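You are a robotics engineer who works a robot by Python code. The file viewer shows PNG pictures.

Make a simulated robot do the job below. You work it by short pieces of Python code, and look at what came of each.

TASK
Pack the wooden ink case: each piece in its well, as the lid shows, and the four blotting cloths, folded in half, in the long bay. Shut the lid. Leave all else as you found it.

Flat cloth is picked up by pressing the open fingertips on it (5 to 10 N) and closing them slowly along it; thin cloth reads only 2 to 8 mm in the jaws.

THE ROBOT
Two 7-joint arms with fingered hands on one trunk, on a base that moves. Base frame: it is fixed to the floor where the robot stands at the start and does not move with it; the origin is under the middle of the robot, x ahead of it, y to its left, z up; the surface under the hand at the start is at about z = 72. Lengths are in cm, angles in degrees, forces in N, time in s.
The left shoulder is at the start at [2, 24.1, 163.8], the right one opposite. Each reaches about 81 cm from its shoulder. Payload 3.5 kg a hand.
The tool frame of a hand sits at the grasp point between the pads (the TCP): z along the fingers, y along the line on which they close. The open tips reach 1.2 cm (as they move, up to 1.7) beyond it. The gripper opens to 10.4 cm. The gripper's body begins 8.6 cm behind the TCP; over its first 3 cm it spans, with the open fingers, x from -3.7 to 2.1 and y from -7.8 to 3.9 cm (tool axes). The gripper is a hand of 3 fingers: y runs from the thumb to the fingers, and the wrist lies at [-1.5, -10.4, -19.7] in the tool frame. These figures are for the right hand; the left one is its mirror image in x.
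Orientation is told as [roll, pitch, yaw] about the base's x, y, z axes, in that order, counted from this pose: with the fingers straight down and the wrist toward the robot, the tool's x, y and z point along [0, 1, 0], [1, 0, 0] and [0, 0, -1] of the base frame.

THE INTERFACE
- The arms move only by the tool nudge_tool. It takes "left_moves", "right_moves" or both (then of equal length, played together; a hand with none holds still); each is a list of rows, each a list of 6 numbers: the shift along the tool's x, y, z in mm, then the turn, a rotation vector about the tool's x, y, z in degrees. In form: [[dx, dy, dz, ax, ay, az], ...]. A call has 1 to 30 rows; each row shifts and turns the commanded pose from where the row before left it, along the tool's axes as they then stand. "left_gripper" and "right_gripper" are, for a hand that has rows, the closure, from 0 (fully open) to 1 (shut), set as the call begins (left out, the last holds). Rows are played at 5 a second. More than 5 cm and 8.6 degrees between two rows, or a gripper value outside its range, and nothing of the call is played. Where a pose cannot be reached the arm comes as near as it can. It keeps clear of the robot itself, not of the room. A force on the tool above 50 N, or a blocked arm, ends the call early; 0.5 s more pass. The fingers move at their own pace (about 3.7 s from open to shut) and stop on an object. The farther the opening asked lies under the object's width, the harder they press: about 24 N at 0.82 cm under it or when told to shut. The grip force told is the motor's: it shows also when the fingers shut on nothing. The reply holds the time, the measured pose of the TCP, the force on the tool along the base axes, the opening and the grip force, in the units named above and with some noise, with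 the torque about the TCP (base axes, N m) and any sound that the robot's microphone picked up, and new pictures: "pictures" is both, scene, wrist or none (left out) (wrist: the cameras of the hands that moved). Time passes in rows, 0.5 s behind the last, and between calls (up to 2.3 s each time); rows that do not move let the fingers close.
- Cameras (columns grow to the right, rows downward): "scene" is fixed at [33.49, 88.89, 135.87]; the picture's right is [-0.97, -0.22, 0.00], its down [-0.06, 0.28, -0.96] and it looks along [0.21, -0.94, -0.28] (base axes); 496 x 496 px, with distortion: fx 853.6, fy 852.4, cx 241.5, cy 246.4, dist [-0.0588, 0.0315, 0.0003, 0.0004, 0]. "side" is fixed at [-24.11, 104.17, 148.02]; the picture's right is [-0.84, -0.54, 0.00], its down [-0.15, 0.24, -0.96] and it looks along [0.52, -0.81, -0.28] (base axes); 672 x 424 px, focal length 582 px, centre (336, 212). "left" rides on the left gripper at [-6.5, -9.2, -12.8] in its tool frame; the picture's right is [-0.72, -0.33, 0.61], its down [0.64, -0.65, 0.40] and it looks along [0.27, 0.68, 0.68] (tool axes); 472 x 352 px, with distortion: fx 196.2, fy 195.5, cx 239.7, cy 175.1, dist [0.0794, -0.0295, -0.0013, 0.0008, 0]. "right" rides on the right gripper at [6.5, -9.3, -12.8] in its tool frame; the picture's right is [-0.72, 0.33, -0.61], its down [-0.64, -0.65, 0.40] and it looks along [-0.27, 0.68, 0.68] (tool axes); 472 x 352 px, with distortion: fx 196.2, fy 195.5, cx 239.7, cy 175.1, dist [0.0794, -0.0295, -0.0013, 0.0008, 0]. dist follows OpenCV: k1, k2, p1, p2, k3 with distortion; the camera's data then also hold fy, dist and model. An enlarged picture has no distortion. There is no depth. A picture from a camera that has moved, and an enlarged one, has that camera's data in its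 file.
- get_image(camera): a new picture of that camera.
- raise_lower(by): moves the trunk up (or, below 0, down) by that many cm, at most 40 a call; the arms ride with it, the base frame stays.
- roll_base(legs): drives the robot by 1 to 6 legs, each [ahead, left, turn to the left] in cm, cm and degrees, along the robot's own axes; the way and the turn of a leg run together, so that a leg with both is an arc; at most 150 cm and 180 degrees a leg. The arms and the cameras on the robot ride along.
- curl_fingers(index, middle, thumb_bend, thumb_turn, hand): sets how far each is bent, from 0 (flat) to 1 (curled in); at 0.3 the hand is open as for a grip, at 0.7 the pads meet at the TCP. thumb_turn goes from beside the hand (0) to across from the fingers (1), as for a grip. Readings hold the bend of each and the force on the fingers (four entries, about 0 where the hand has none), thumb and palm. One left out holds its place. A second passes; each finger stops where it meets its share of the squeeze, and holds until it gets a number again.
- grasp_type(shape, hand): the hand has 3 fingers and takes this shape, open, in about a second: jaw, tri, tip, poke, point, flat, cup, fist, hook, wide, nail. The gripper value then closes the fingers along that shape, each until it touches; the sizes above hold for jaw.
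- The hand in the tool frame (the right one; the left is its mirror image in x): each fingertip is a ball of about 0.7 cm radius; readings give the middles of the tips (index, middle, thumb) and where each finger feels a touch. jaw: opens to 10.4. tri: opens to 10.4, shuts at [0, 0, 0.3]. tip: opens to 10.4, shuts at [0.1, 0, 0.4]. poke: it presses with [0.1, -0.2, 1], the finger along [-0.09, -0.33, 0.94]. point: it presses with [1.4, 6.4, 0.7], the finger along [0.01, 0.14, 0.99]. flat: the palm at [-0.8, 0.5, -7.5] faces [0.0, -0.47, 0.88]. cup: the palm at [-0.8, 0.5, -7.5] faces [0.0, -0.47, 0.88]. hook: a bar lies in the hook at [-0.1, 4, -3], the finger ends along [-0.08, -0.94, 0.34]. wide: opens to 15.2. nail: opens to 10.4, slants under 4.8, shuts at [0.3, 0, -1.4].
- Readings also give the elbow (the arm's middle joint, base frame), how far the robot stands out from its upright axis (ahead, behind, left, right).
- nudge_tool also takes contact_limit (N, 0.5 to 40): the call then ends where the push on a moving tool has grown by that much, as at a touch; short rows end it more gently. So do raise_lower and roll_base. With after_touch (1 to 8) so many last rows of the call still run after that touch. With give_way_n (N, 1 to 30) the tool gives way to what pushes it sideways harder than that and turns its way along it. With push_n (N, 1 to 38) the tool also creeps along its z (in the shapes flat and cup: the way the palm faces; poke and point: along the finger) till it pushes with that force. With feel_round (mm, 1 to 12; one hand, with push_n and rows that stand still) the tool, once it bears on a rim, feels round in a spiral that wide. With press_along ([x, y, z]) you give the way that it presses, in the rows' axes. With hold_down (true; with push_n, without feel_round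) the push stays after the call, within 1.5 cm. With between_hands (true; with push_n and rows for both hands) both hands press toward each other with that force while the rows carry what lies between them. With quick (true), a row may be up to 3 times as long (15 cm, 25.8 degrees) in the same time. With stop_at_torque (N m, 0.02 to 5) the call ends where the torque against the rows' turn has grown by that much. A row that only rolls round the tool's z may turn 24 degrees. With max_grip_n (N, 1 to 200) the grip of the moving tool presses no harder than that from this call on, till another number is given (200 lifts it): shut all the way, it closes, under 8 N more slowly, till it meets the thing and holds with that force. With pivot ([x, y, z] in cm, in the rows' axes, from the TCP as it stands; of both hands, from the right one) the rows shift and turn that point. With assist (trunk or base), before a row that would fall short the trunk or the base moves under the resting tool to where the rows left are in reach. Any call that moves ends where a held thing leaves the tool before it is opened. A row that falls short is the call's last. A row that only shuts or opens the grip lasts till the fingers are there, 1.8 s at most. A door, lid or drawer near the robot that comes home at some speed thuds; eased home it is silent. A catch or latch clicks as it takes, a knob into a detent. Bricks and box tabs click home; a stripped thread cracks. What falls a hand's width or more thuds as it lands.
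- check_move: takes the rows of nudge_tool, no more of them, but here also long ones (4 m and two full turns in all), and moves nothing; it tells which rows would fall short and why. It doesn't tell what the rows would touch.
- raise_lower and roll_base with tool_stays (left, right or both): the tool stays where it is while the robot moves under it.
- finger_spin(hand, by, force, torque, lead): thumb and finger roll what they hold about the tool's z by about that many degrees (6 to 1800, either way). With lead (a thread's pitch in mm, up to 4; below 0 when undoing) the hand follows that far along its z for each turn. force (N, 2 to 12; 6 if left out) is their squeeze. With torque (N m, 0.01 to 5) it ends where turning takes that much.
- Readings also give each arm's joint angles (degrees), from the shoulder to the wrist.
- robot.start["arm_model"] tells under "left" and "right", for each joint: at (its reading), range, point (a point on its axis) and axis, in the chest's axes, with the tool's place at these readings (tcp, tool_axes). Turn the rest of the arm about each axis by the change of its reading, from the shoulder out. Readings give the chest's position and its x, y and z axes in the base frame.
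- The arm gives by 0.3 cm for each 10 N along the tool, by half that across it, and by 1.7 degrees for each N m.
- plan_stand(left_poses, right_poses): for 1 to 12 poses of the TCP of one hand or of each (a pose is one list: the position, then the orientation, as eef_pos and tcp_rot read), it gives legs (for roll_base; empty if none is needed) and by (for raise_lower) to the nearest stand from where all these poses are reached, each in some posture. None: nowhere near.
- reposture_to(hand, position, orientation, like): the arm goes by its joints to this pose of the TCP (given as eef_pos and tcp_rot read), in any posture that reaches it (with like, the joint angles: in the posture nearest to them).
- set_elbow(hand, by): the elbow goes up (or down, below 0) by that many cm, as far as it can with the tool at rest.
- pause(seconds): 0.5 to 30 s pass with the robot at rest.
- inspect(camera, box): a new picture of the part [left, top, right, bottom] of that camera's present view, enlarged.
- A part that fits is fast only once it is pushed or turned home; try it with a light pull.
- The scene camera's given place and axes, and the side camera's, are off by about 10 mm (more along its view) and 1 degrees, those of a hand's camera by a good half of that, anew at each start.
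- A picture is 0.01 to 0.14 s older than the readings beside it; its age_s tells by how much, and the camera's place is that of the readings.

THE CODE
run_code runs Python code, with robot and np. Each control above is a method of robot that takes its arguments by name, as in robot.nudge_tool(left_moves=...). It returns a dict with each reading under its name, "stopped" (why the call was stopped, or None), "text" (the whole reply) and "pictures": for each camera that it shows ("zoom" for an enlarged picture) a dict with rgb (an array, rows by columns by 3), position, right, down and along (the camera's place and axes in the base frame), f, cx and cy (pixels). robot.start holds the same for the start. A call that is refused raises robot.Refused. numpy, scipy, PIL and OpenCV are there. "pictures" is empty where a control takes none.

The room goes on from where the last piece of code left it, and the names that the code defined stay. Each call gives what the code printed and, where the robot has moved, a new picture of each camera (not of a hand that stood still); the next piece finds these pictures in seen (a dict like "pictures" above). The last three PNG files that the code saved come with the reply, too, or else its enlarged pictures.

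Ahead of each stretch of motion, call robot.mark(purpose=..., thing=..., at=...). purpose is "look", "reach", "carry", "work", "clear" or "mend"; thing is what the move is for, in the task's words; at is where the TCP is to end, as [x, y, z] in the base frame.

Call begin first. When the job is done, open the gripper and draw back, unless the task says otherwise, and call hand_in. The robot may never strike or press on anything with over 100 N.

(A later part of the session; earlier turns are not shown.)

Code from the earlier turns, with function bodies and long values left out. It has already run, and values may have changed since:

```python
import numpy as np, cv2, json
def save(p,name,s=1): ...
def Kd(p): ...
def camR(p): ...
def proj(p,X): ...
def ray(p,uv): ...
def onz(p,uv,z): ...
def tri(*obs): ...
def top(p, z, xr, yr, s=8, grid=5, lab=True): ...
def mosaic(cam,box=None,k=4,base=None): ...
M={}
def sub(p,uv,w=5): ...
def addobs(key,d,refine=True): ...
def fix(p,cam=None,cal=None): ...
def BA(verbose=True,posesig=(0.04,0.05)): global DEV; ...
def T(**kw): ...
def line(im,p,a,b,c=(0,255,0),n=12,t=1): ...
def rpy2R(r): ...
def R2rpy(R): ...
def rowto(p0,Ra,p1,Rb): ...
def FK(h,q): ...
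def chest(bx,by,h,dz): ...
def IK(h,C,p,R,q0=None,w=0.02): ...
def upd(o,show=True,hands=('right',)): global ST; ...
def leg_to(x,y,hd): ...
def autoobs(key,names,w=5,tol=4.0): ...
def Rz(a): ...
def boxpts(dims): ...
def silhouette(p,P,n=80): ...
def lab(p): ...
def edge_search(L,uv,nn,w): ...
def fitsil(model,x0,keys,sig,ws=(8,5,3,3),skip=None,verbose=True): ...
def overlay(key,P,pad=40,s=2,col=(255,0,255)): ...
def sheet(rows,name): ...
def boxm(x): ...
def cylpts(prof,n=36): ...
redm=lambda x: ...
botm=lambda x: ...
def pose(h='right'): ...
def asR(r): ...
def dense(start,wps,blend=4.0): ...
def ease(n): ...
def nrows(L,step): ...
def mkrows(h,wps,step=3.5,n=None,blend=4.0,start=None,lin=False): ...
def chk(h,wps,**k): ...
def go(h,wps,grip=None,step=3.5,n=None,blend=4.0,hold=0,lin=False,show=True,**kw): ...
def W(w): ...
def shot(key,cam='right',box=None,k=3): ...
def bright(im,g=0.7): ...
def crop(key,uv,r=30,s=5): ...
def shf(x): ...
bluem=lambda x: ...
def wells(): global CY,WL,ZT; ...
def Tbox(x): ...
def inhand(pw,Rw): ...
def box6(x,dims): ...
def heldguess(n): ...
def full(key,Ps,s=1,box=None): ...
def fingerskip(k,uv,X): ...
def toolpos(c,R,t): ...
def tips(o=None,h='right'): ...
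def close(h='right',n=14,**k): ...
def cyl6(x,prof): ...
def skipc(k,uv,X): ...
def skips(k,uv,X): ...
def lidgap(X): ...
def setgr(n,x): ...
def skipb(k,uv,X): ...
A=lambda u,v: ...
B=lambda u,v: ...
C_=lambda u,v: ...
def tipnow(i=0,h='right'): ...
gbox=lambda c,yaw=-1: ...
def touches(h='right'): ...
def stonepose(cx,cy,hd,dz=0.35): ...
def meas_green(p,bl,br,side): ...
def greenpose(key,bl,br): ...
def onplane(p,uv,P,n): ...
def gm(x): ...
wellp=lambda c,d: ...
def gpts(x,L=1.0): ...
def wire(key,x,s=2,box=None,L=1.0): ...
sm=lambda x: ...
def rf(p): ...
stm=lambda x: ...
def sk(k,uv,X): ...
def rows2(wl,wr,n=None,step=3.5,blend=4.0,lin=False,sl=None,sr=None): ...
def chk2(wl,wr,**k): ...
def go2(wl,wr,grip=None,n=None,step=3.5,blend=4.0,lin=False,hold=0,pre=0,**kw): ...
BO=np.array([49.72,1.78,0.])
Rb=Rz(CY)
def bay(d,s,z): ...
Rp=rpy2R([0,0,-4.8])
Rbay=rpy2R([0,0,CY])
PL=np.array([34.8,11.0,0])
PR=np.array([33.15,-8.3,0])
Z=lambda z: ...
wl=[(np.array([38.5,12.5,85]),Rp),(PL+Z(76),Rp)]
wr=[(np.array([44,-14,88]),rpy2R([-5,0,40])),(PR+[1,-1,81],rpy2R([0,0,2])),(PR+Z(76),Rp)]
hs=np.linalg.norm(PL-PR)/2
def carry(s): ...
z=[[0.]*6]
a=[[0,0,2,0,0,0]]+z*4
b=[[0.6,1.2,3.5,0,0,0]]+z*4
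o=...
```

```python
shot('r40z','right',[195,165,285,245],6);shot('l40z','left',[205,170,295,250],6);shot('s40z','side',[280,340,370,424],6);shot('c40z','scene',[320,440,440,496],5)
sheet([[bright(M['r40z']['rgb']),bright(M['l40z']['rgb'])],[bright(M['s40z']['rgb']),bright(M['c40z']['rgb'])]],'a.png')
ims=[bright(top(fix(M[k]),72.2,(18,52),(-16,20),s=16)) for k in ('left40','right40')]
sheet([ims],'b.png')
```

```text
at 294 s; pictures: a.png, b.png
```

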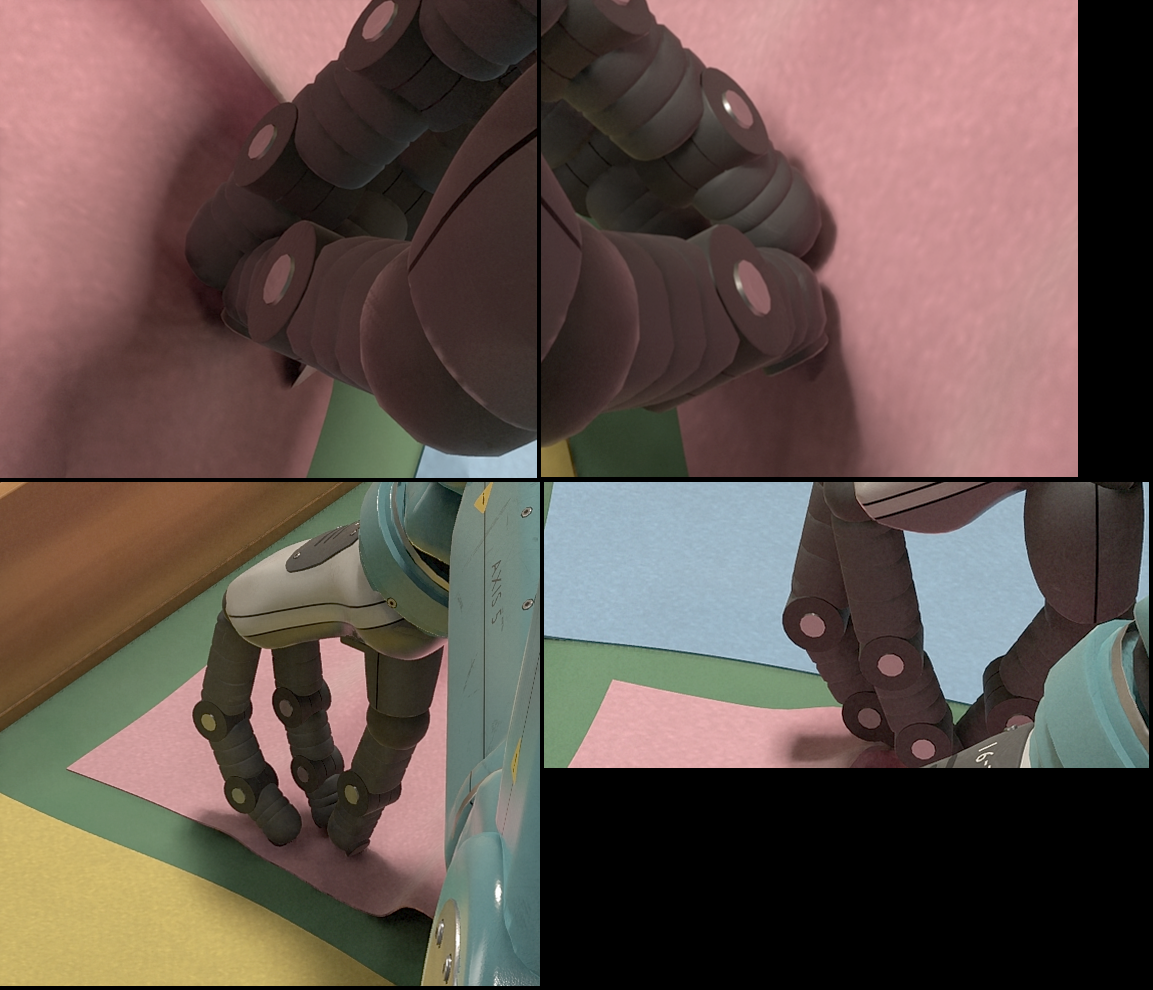

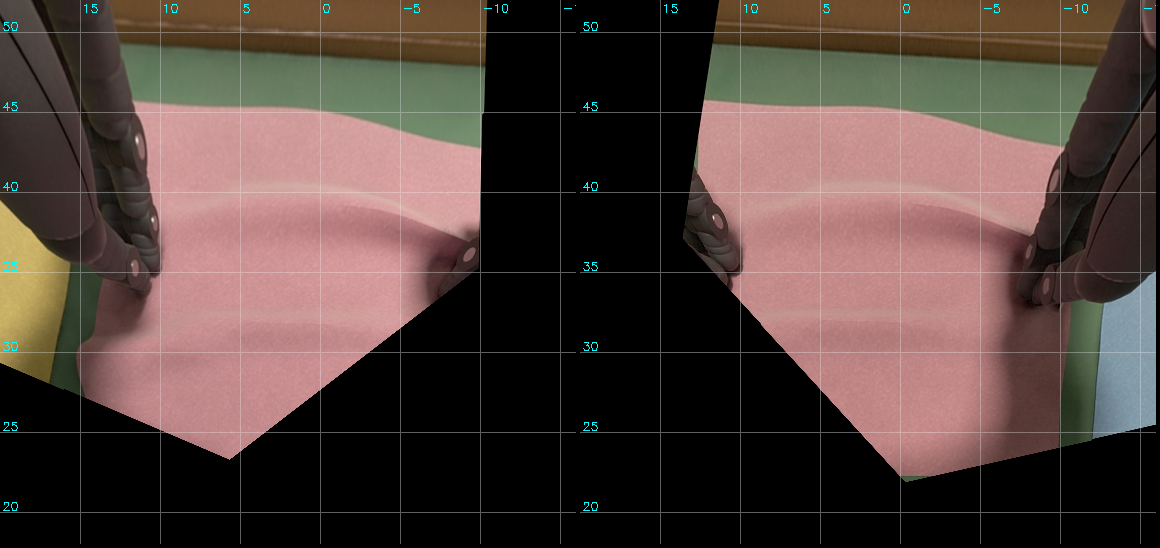

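```python
robot.mark(purpose='work',thing='pink blotting cloth',at=[33.3,-8.2,75.3])
p0,Rc=pose('right')
o=go('right',[(p0+[0,0,2.2],Rc)],n=4);tips()
shot('r41z','right',[150,130,320,290],3);shot('l41z','left',[330,0,472,100],4);shot('c41z','scene',[300,420,460,496],4)
sheet([[bright(M['r41z']['rgb']),bright(M['l41z']['rgb'])],[bright(M['c41z']['rgb'])]],'a.png')
```

```text
t 295.9 stopped stopped in row 4 (right hand): the held thing left the tool; the commanded pose is now the measured one
right [33.37, -8.28, 75.25] [0.1, -0.1, -4.8] F [0.4, -0.1, -0.3] T [-0.03, 0.04, 0.0] w 0.0 g 24.7 elbow [-0.7, -23.4, 90.4] q [-6.4, 12.6, -34.2, 123.8, -19.4, -75.1, 36.6]
time: 295.9
left_eef_pos: [34.65, 10.94, 73.15]
left_tcp_rot: [-0.1, 0.2, -4.9]
left_ft_force: [-0.4, 0.2, 0.0]
left_ft_torque: [-0.04, -0.04, 0.0]
left_gripper_width: 0.0
left_grip_force: 23.9
left_shape: jaw
left_bend: [0.71, 0.71, 0.7, 1.0]
left_finger forces: [0.1, 0.0, 0.0, 0.0, 0.0, 0.0]
left_fingertips: [[-0.57, 0.03, 0.28], [0.96, 0.69, 0.27], [0.32, 0.13, 0.23]]
left_joint angles: [5.1, 19.9, -50.9, 117.6, -19.3, -78.6, 55.2]
left_elbow: [9.9, 37.2, 90.7]
right_eef_pos: [33.37, -8.28, 75.25]
right_tcp_rot: [0.1, -0.1, -4.8]
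right_ft_force: [0.4, -0.1, -0.3]
right_ft_torque: [-0.03, 0.04, 0.0]
right_gripper_width: 0.0
right_grip_force: 24.7
right_shape: jaw
right_bend: [0.72, 0.7, 0.74, 1.0]
right_finger forces: [0.0, 0.1, 0.0, 0.0, 0.1, 0.0]
right_fingertips: [[0.44, -0.32, 0.13], [-1.11, 0.85, 0.33], [-0.39, 0.22, -0.09]]
right_joint angles: [-6.4, 12.6, -34.2, 123.8, -19.4, -75.1, 36.6]
right_elbow: [-0.7, -23.4, 90.4]
right joints allow a turn about the tool's z of: [20.0, -290.0]
trunk travel left (down, up): [-29.6, 45.8]
robot x, y, heading: [-0.16, 5.45, -4.8]
stands out: [40.0, 24.0, 39.0, 36.0]
chest position: [4.62, 5.29, 120.15]
chest axes: [[0.9878, -0.0845, -0.1309], [0.0852, 0.9964, 0.0], [0.1304, -0.0111, 0.9914]]
stopped in row 4 (right hand): the held thing left the tool; the commanded pose is now the measured one
[[0.44, -0.32, 0.13], [-1.11, 0.85, 0.33], [-0.39, 0.22, -0.09]] [0.0, 0.1, 0.0, 0.0, 0.1, 0.0] None [0.72, 0.7, 0.74, 1.0]
at 296 s; pictures: scene, right, side, a.png
```

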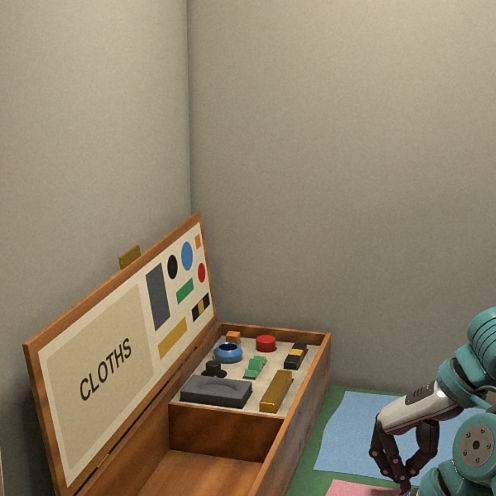

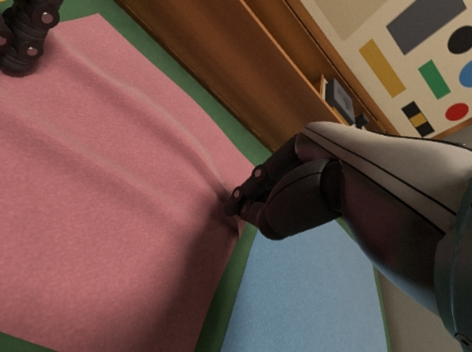

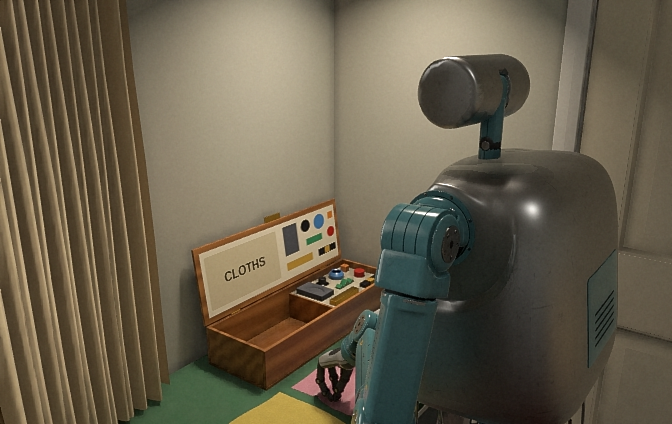

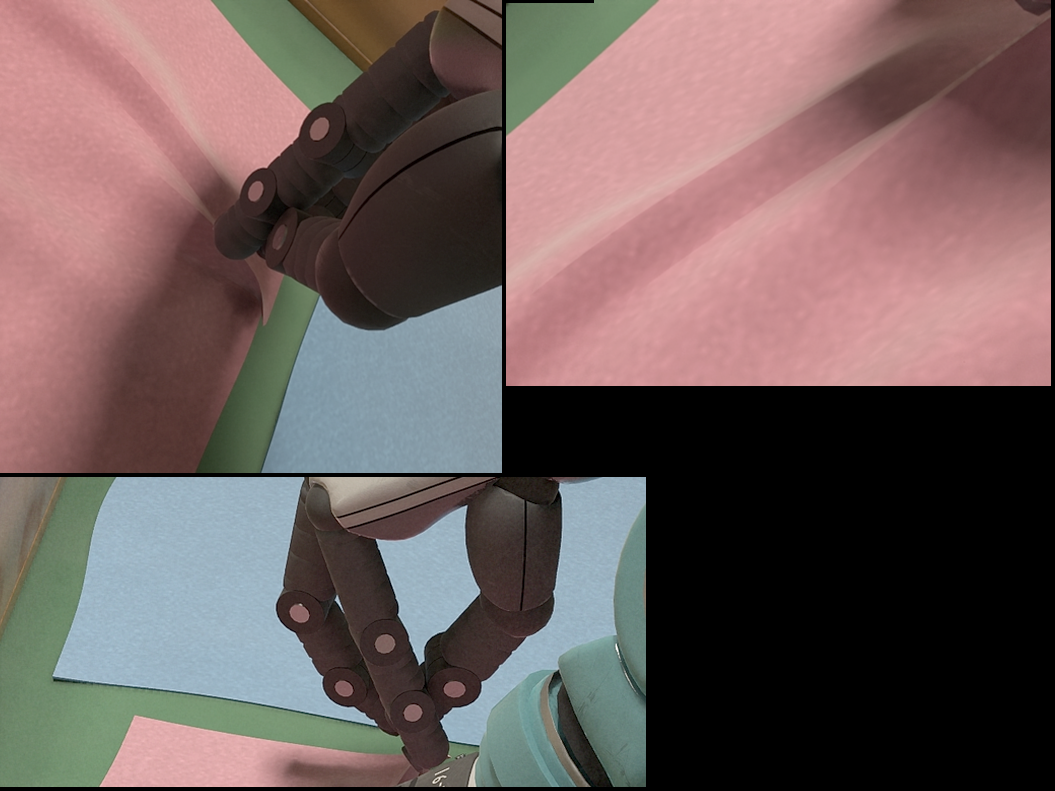

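```python
shot('r41z','right',[195,170,275,240],6);shot('l41z','left',[395,0,472,58],6);shot('s41z','side',[280,350,370,424],6);shot('c41z','scene',[350,440,440,496],6)
sheet([[bright(M['r41z']['rgb']),bright(M['l41z']['rgb'])],[bright(M['s41z']['rgb']),bright(M['c41z']['rgb'])]],'a.png')
shot('right41','right',None,2);shot('left41','left',None,2)
sheet([[bright(M['left41']['rgb'])],[bright(M['right41']['rgb'])]],'b.png')
```

```text
at 296 s; pictures: a.png, b.png
```

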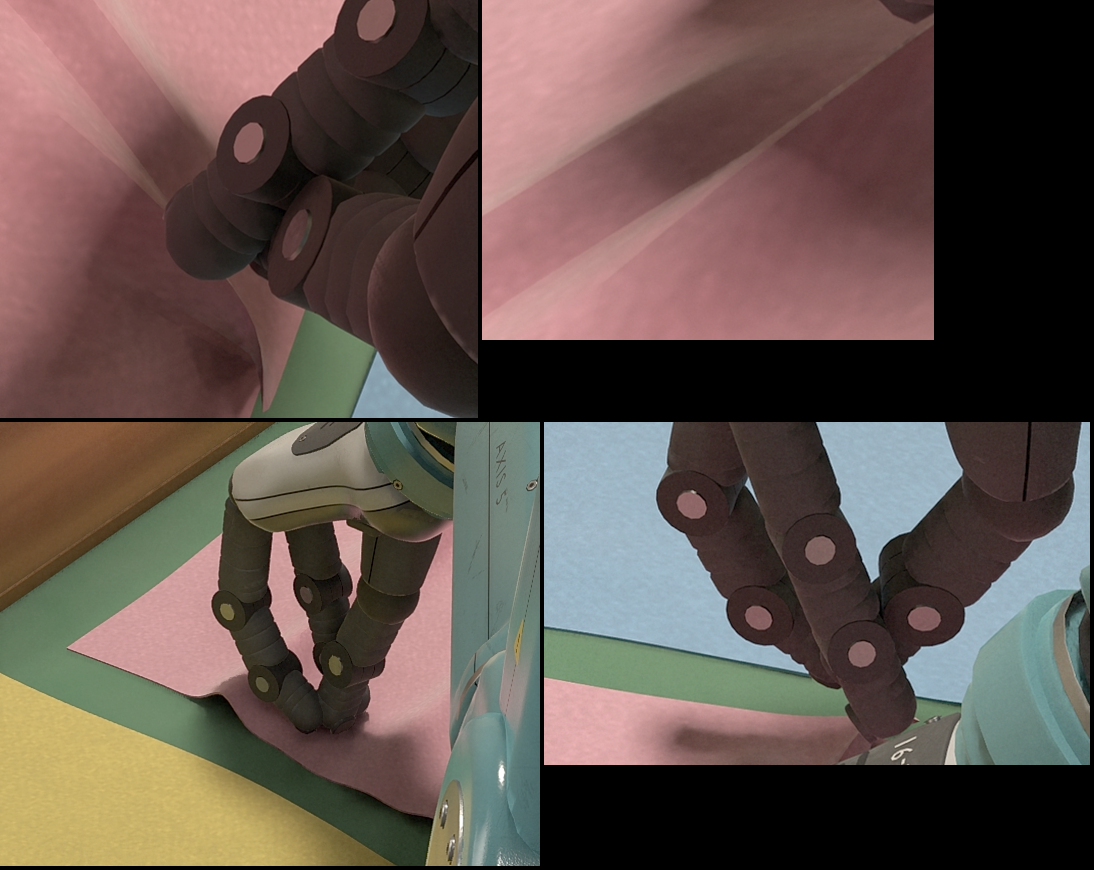

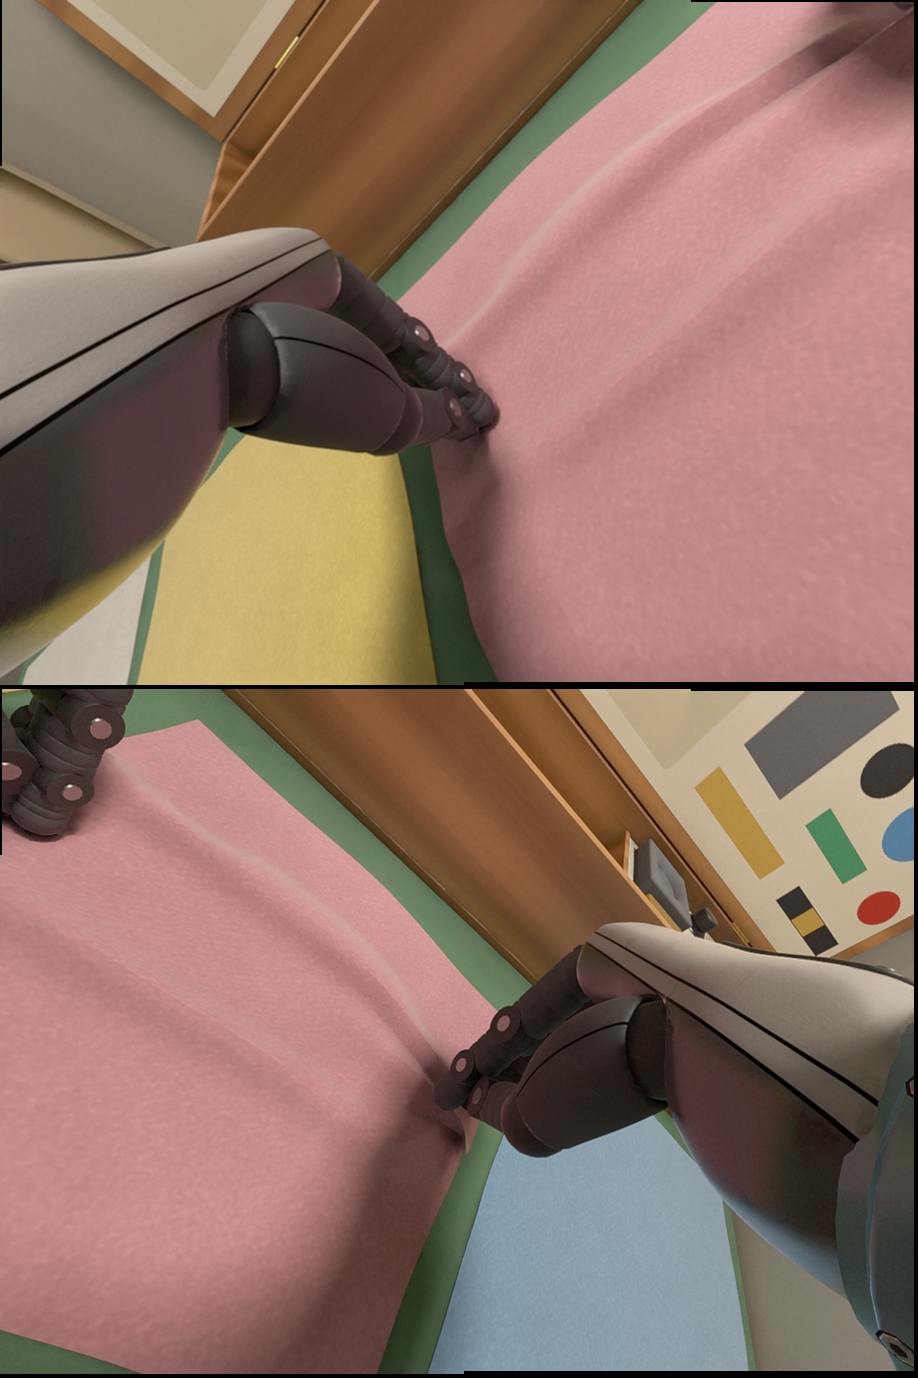

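```python
robot.mark(purpose='work',thing='pink blotting cloth',at=[34.7,11.0,75.3])
p0,Rc=pose('left')
o=go('left',[(p0+[0,0,2.1],Rc)],n=4,show=False);upd(o,True,('left','right'));tips(o,'left');tips(o,'right')
shot('s42z','side',[270,340,370,424],6)
shot('right42','right',None,2);shot('left42','left',None,2)
save(bright(M['s42z']['rgb']),'a.png',1.3)
sheet([[bright(M['left42']['rgb'])],[bright(M['right42']['rgb'])]],'b.png')
```

```text
t 297.7 stopped None
left [34.71, 10.94, 75.28] [-0.1, 0.1, -4.9] F [-0.5, 0.1, -0.1] T [-0.04, -0.06, 0.03] w 0.0 g 3.1 elbow [10.2, 37.0, 90.7] q [5.6, 19.7, -50.3, 121.5, -18.4, -82.5, 53.2]
right [33.36, -8.28, 75.24] [0.1, -0.1, -4.8] F [0.3, -0.1, -0.2] T [-0.02, 0.03, 0.01] w 0.0 g 0.1 elbow [-0.7, -23.4, 90.4] q [-6.4, 12.6, -34.2, 123.8, -19.4, -75.0, 36.6]
[[-0.86, -0.09, 0.21], [1.08, 0.88, 0.35], [0.17, 0.19, 0.12]] [0.1, 0.0, 0.0, 0.0, 0.0, 0.1] None [0.72, 0.7, 0.7, 1.0]
[[0.74, 0.37, 0.52], [-1.12, 0.42, 0.39], [-0.2, -0.94, 0.17]] [0.0, 0.0, 0.0, 0.0, 0.0, 0.0] None [0.69, 0.71, 0.68, 1.0]
at 298 s; pictures: scene, left, side, a.png, b.png
```

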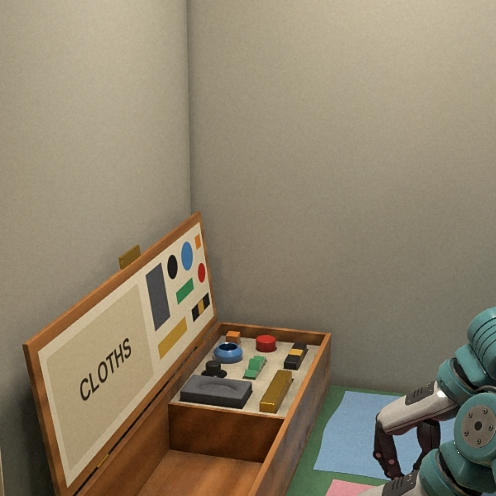

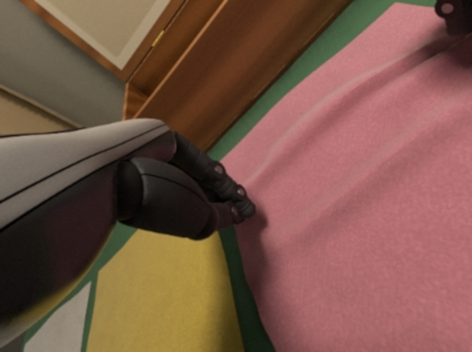

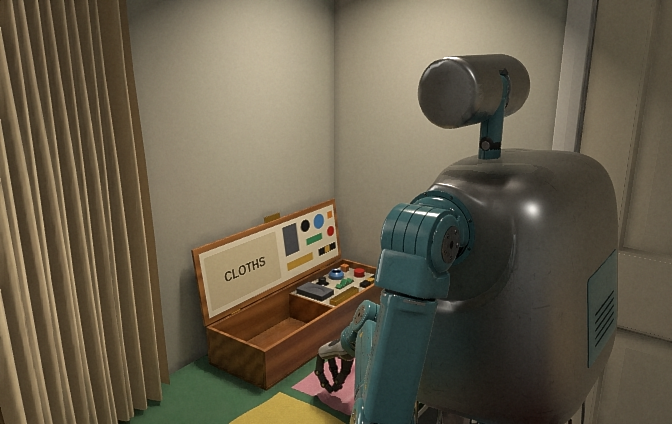

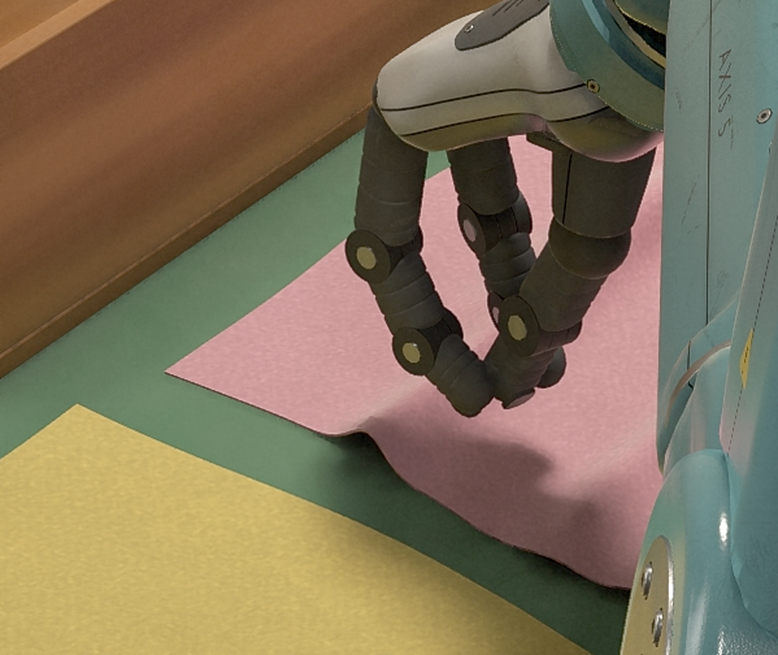

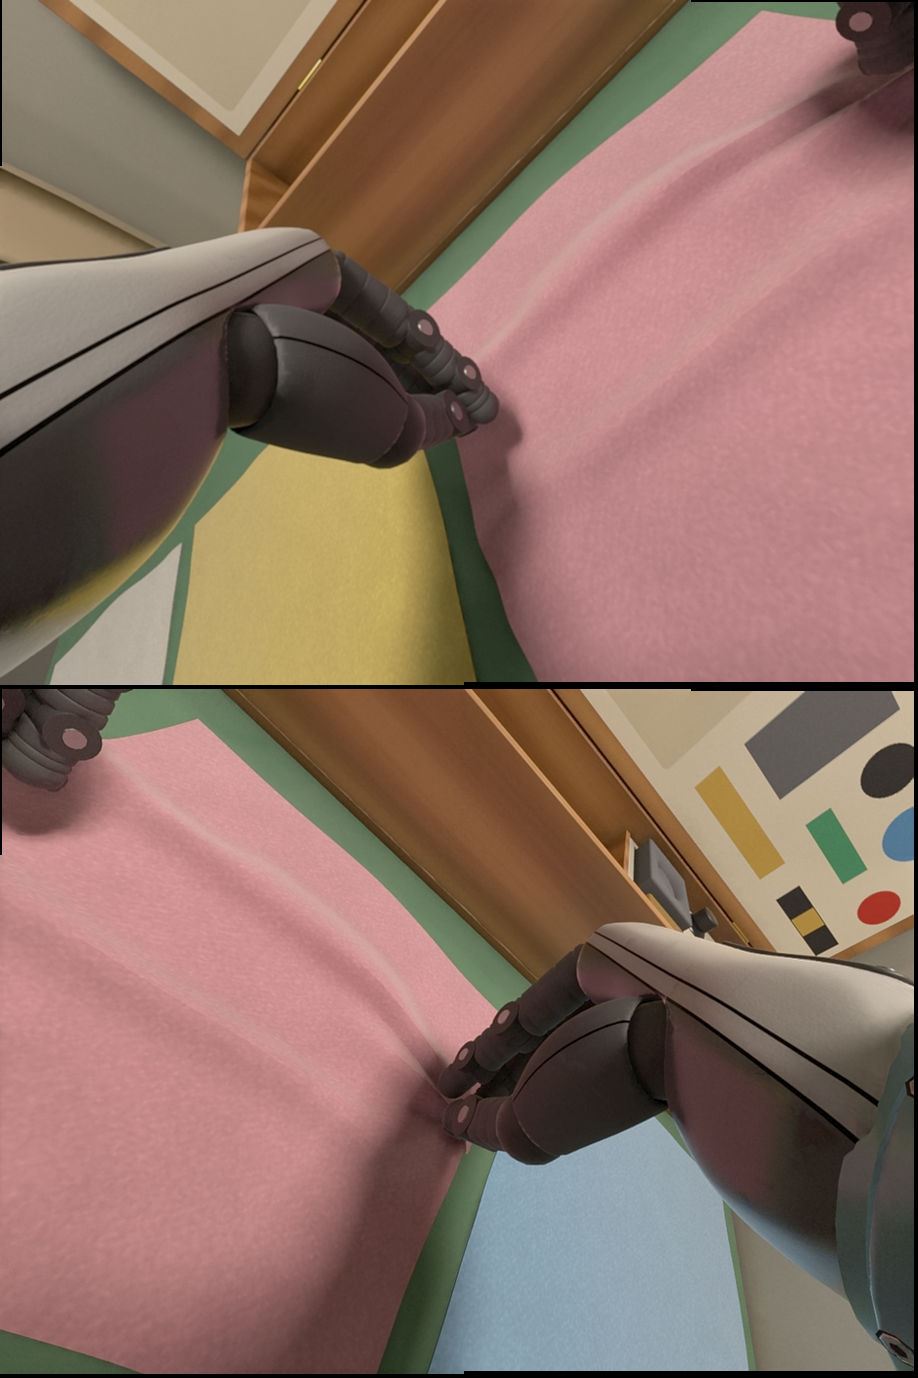

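```python
shot('side42','side',[260,330,440,424],5);shot('scene42','scene',[290,440,496,496],4)
ims=[bright(top(fix(M[k]),72.2,(18,52),(-16,20),s=16)) for k in ('left42','right42','side42','scene42')]
sheet([ims[:2],ims[2:]],'a.png')
```

```text
at 298 s; pictures: a.png
```

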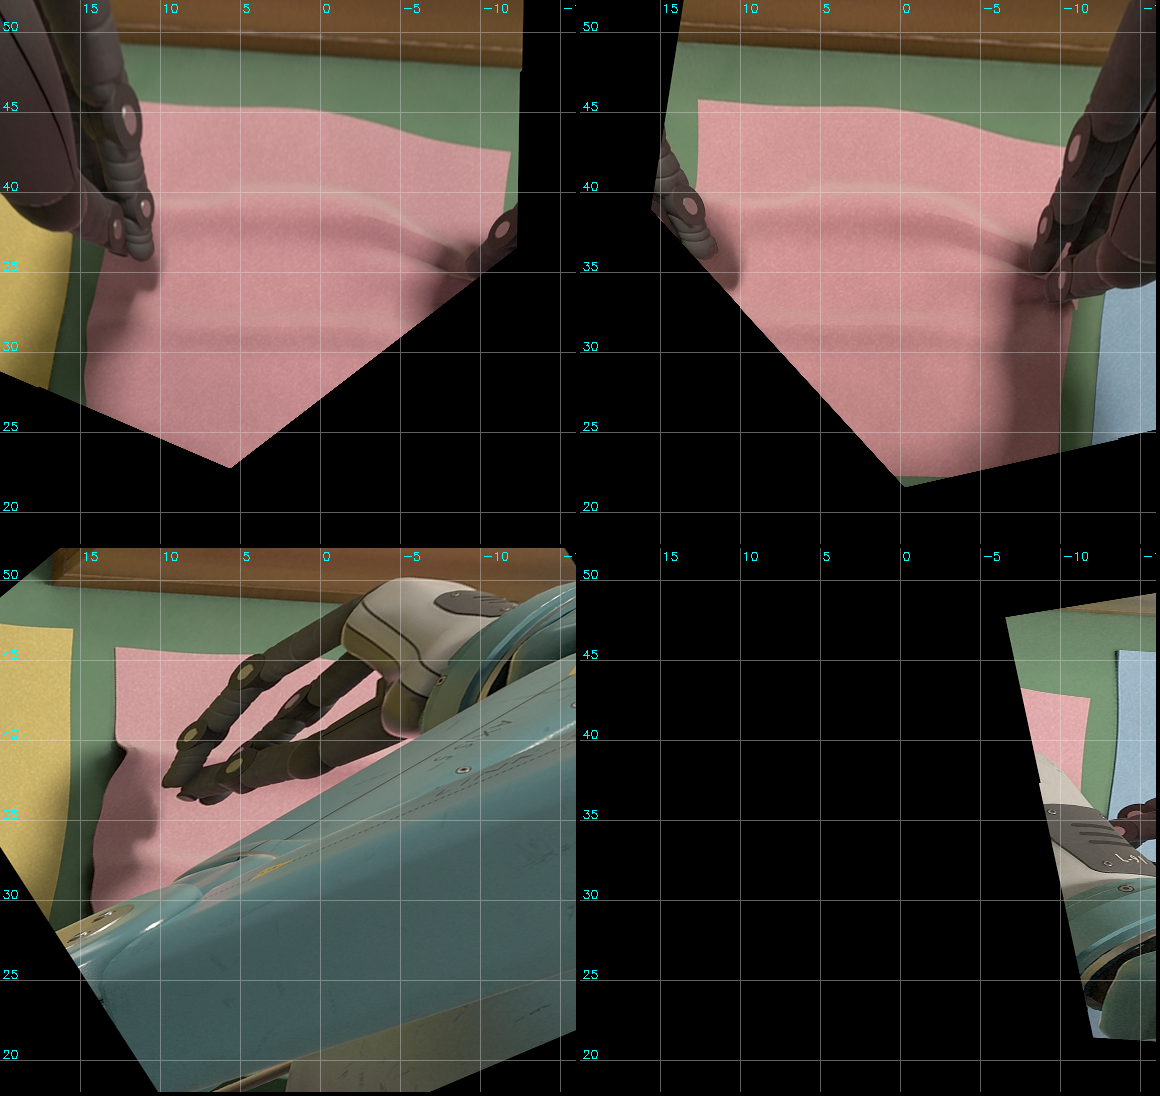

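```python
robot.mark(purpose='mend',thing='pink blotting cloth',at=[34.4,10.6,73.2])
p0,Rc=pose('left')
o=go('left',[(np.array([34.4,10.6,74.9]),Rp)],grip=0.0,n=14,show=False);upd(o,True,('left',));tips(o,'left')
o=go('left',[(np.array([34.4,10.6,73.5]),Rp)],n=3,hold=0,show=False)
o=robot.nudge_tool(left_moves=z*5,push_n=7);upd(o,True,('left',));tips(o,'left')
o=robot.nudge_tool(left_moves=z*2,left_gripper=W(7.5),push_n=7);upd(o,True,('left',));tips(o,'left')
shot('s43z','side',[270,340,370,424],6)
shot('right43','right',None,2);shot('left43','left',None,2)
save(bright(M['s43z']['rgb']),'a.png',1.3)
sheet([[bright(M['left43']['rgb'])],[bright(M['right43']['rgb'])]],'b.png')
```

```text
t 301.2 stopped None
left [34.45, 10.55, 74.94] [-0.1, 0.2, -4.9] F [-0.4, -0.1, 0.1] T [-0.02, -0.02, 0.04] w 10.17 g 0.1 elbow [10.0, 36.7, 90.6] q [5.3, 19.1, -50.8, 120.7, -19.3, -82.1, 53.6]
[[-0.65, 5.91, 0.19], [1.13, 6.05, 0.42], [0.01, -6.0, 0.27]] [0.1, 0.0, 0.1, 0.0, 0.0, 0.0] None [0.31, 0.3, 0.3, 0.97]
t 303.5 stopped None
left [34.42, 10.65, 73.12] [0.0, -0.7, -4.8] F [-1.8, 1.1, 6.4] T [0.07, -0.41, 0.16] w 10.17 g 0.1 elbow [9.5, 36.9, 90.6] q [4.3, 19.3, -51.2, 117.4, -21.2, -78.0, 55.4]
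[[-0.65, 5.91, 0.19], [1.08, 5.88, 0.37], [0.01, -6.0, 0.27]] [0.0, 0.1, 0.0, 0.0, 0.0, 0.0] None [0.31, 0.3, 0.3, 0.97]
t 305.1 stopped None
left [34.53, 10.55, 73.11] [-0.2, -0.4, -4.9] F [2.6, -0.4, 5.4] T [0.02, -0.21, 0.0] w 3.77 g 4.7 elbow [9.6, 36.8, 90.6] q [4.5, 19.2, -51.0, 117.3, -20.6, -78.0, 55.1]
[[-0.53, 1.92, 0.23], [1.15, 3.08, 0.23], [-0.12, -1.48, 0.03]] [0.0, 0.0, 0.1, 0.1, 0.0, 0.0] None [0.62, 0.52, 0.59, 1.0]
at 305 s; pictures: scene, left, side, a.png, b.png
```

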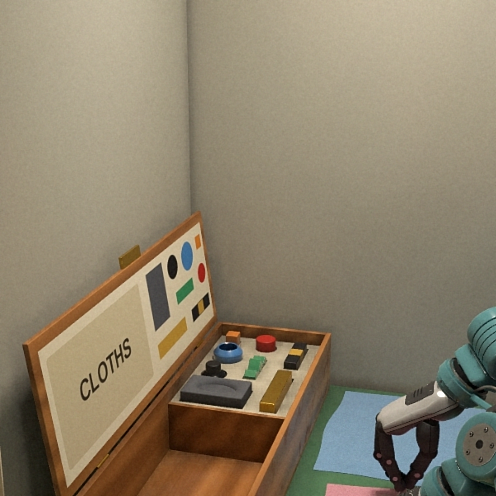

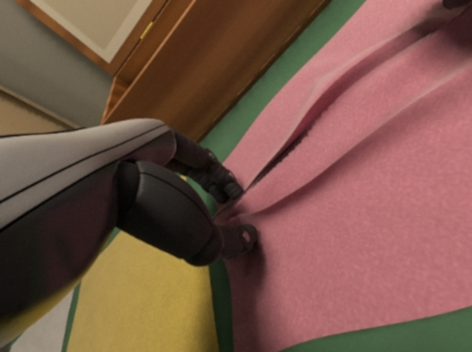

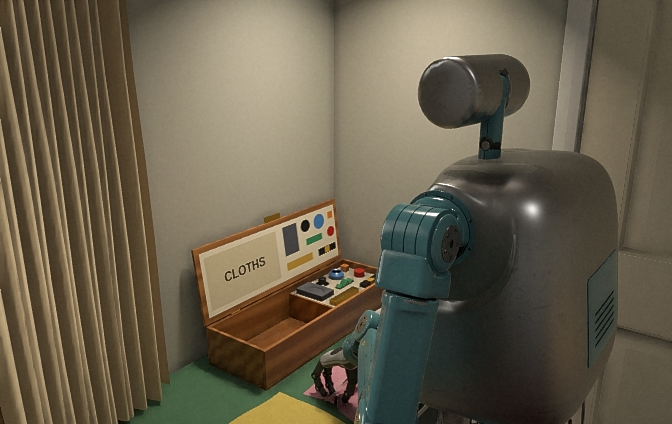

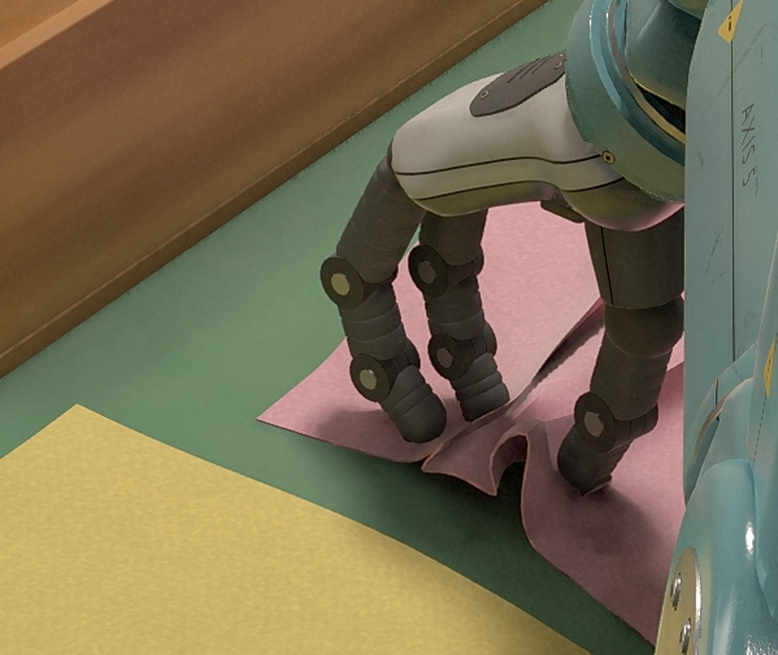

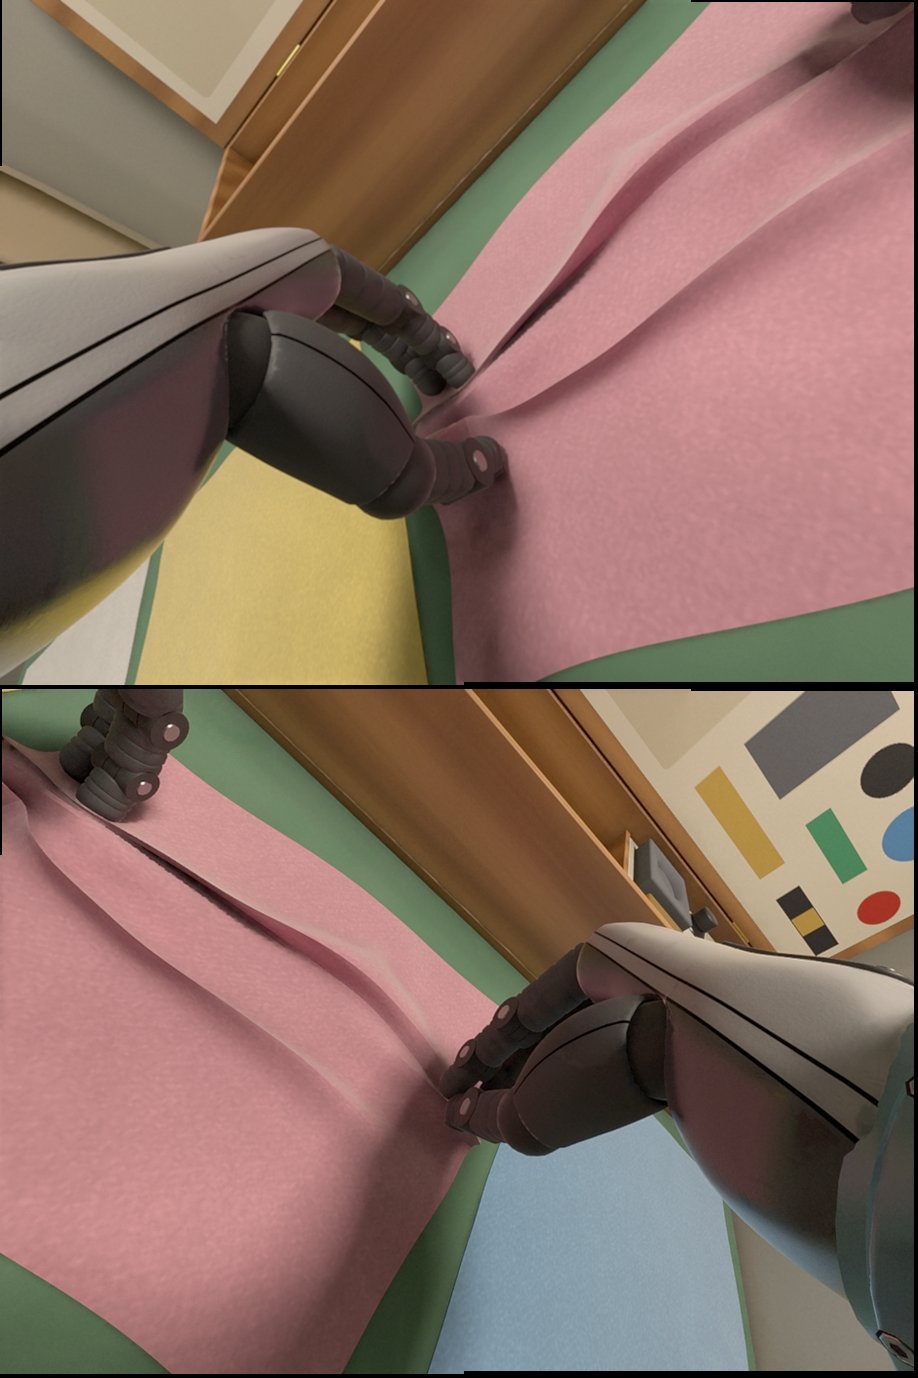

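```python
r=robot.check_move(left_moves=z,right_moves=z);print(r['text'])
r=robot.get_image(camera='left');print(r['text'])
ims=[bright(top(fix(M[k]),72.2,(18,52),(-16,20),s=16)) for k in ('left43','right43')]
sheet([ims],'a.png')
```

```text
every row is in reach
left fingertips at the last pose, as now bent (base frame): [[36.3, 9.9, 72.6], [37.4, 11.5, 72.5], [32.4, 10.8, 72.7]]
right fingertips at the last pose, as now bent (base frame): [[33.7, -7.6, 74.9], [33.5, -9.4, 74.8], [32.7, -8.4, 75.1]]
taken
at 305 s; pictures: scene, side, a.png
```

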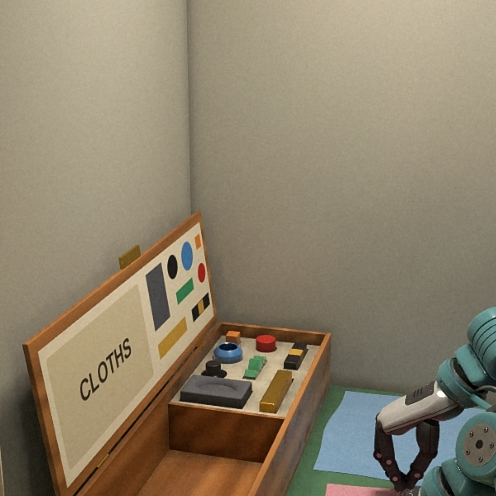

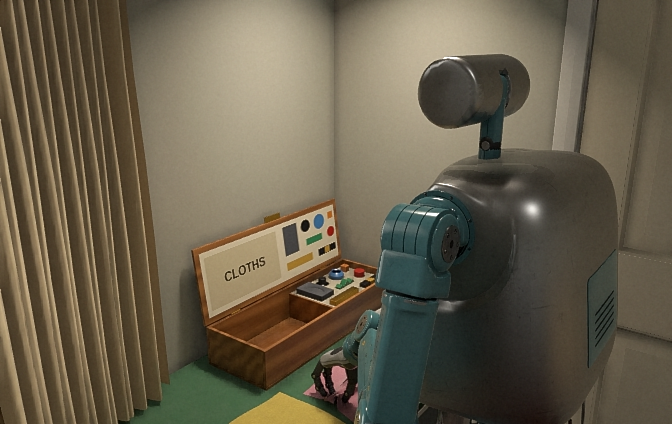

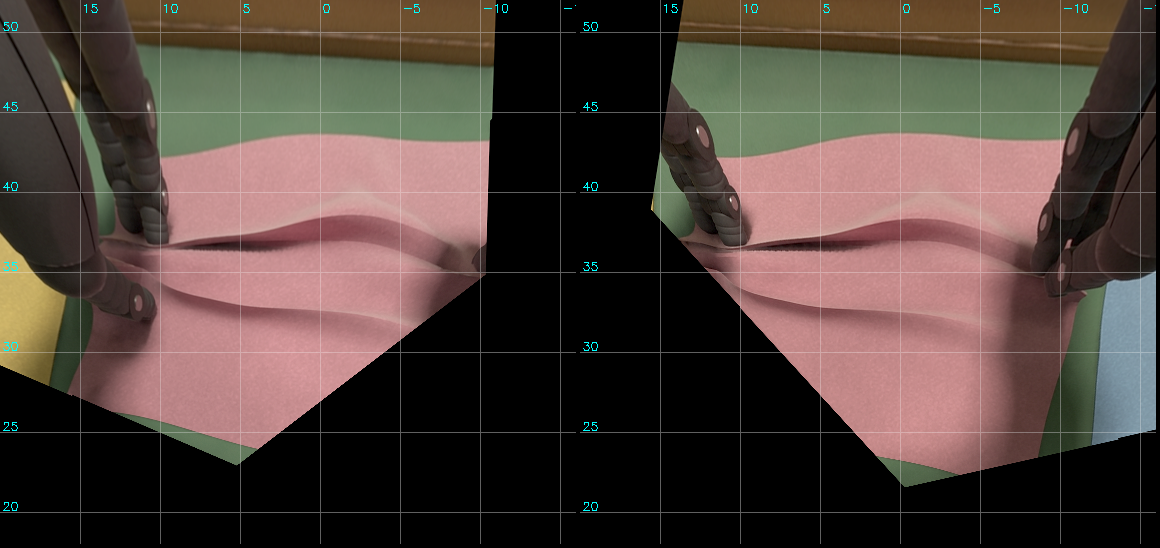

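```python
robot.mark(purpose='mend',thing='pink blotting cloth',at=[34.5,10.6,73.1])
o=robot.nudge_tool(left_moves=z*6,left_gripper=0.0,push_n=6);upd(o,True,('left',));tips(o,'left')
def look(n,side=(270,340,370,424),xr=(18,52),yr=(-16,20)):
    shot('s%dz'%n,'side',list(side),6);shot('right%d'%n,'right',None,2);shot('left%d'%n,'left',None,2)
    save(bright(M['s%dz'%n]['rgb']),'a.png',1.3)
    sheet([[bright(M['left%d'%n]['rgb']),bright(M['right%d'%n]['rgb'])]],'b.png')
    sheet([[bright(top(fix(M[k%n]),72.2,xr,yr,s=16)) for k in ('left%d','right%d')]],'c.png')
look(44)
```

```text
t 308.1 stopped None
left [34.69, 10.62, 73.03] [-0.1, -0.9, -4.9] F [3.4, -0.4, 6.8] T [-0.02, -0.48, 0.01] w 9.62 g 0.0 elbow [9.5, 36.9, 90.6] q [4.4, 19.3, -51.0, 117.1, -21.2, -77.4, 55.5]
[[-0.61, 5.7, 0.32], [1.06, 5.94, 0.28], [0.02, -6.02, 0.14]] [0.0, 0.0, 0.0, 0.0, 0.1, 0.0] None [0.31, 0.3, 0.35, 0.97]
at 310 s; pictures: scene, left, side, a.png, b.png, c.png
```

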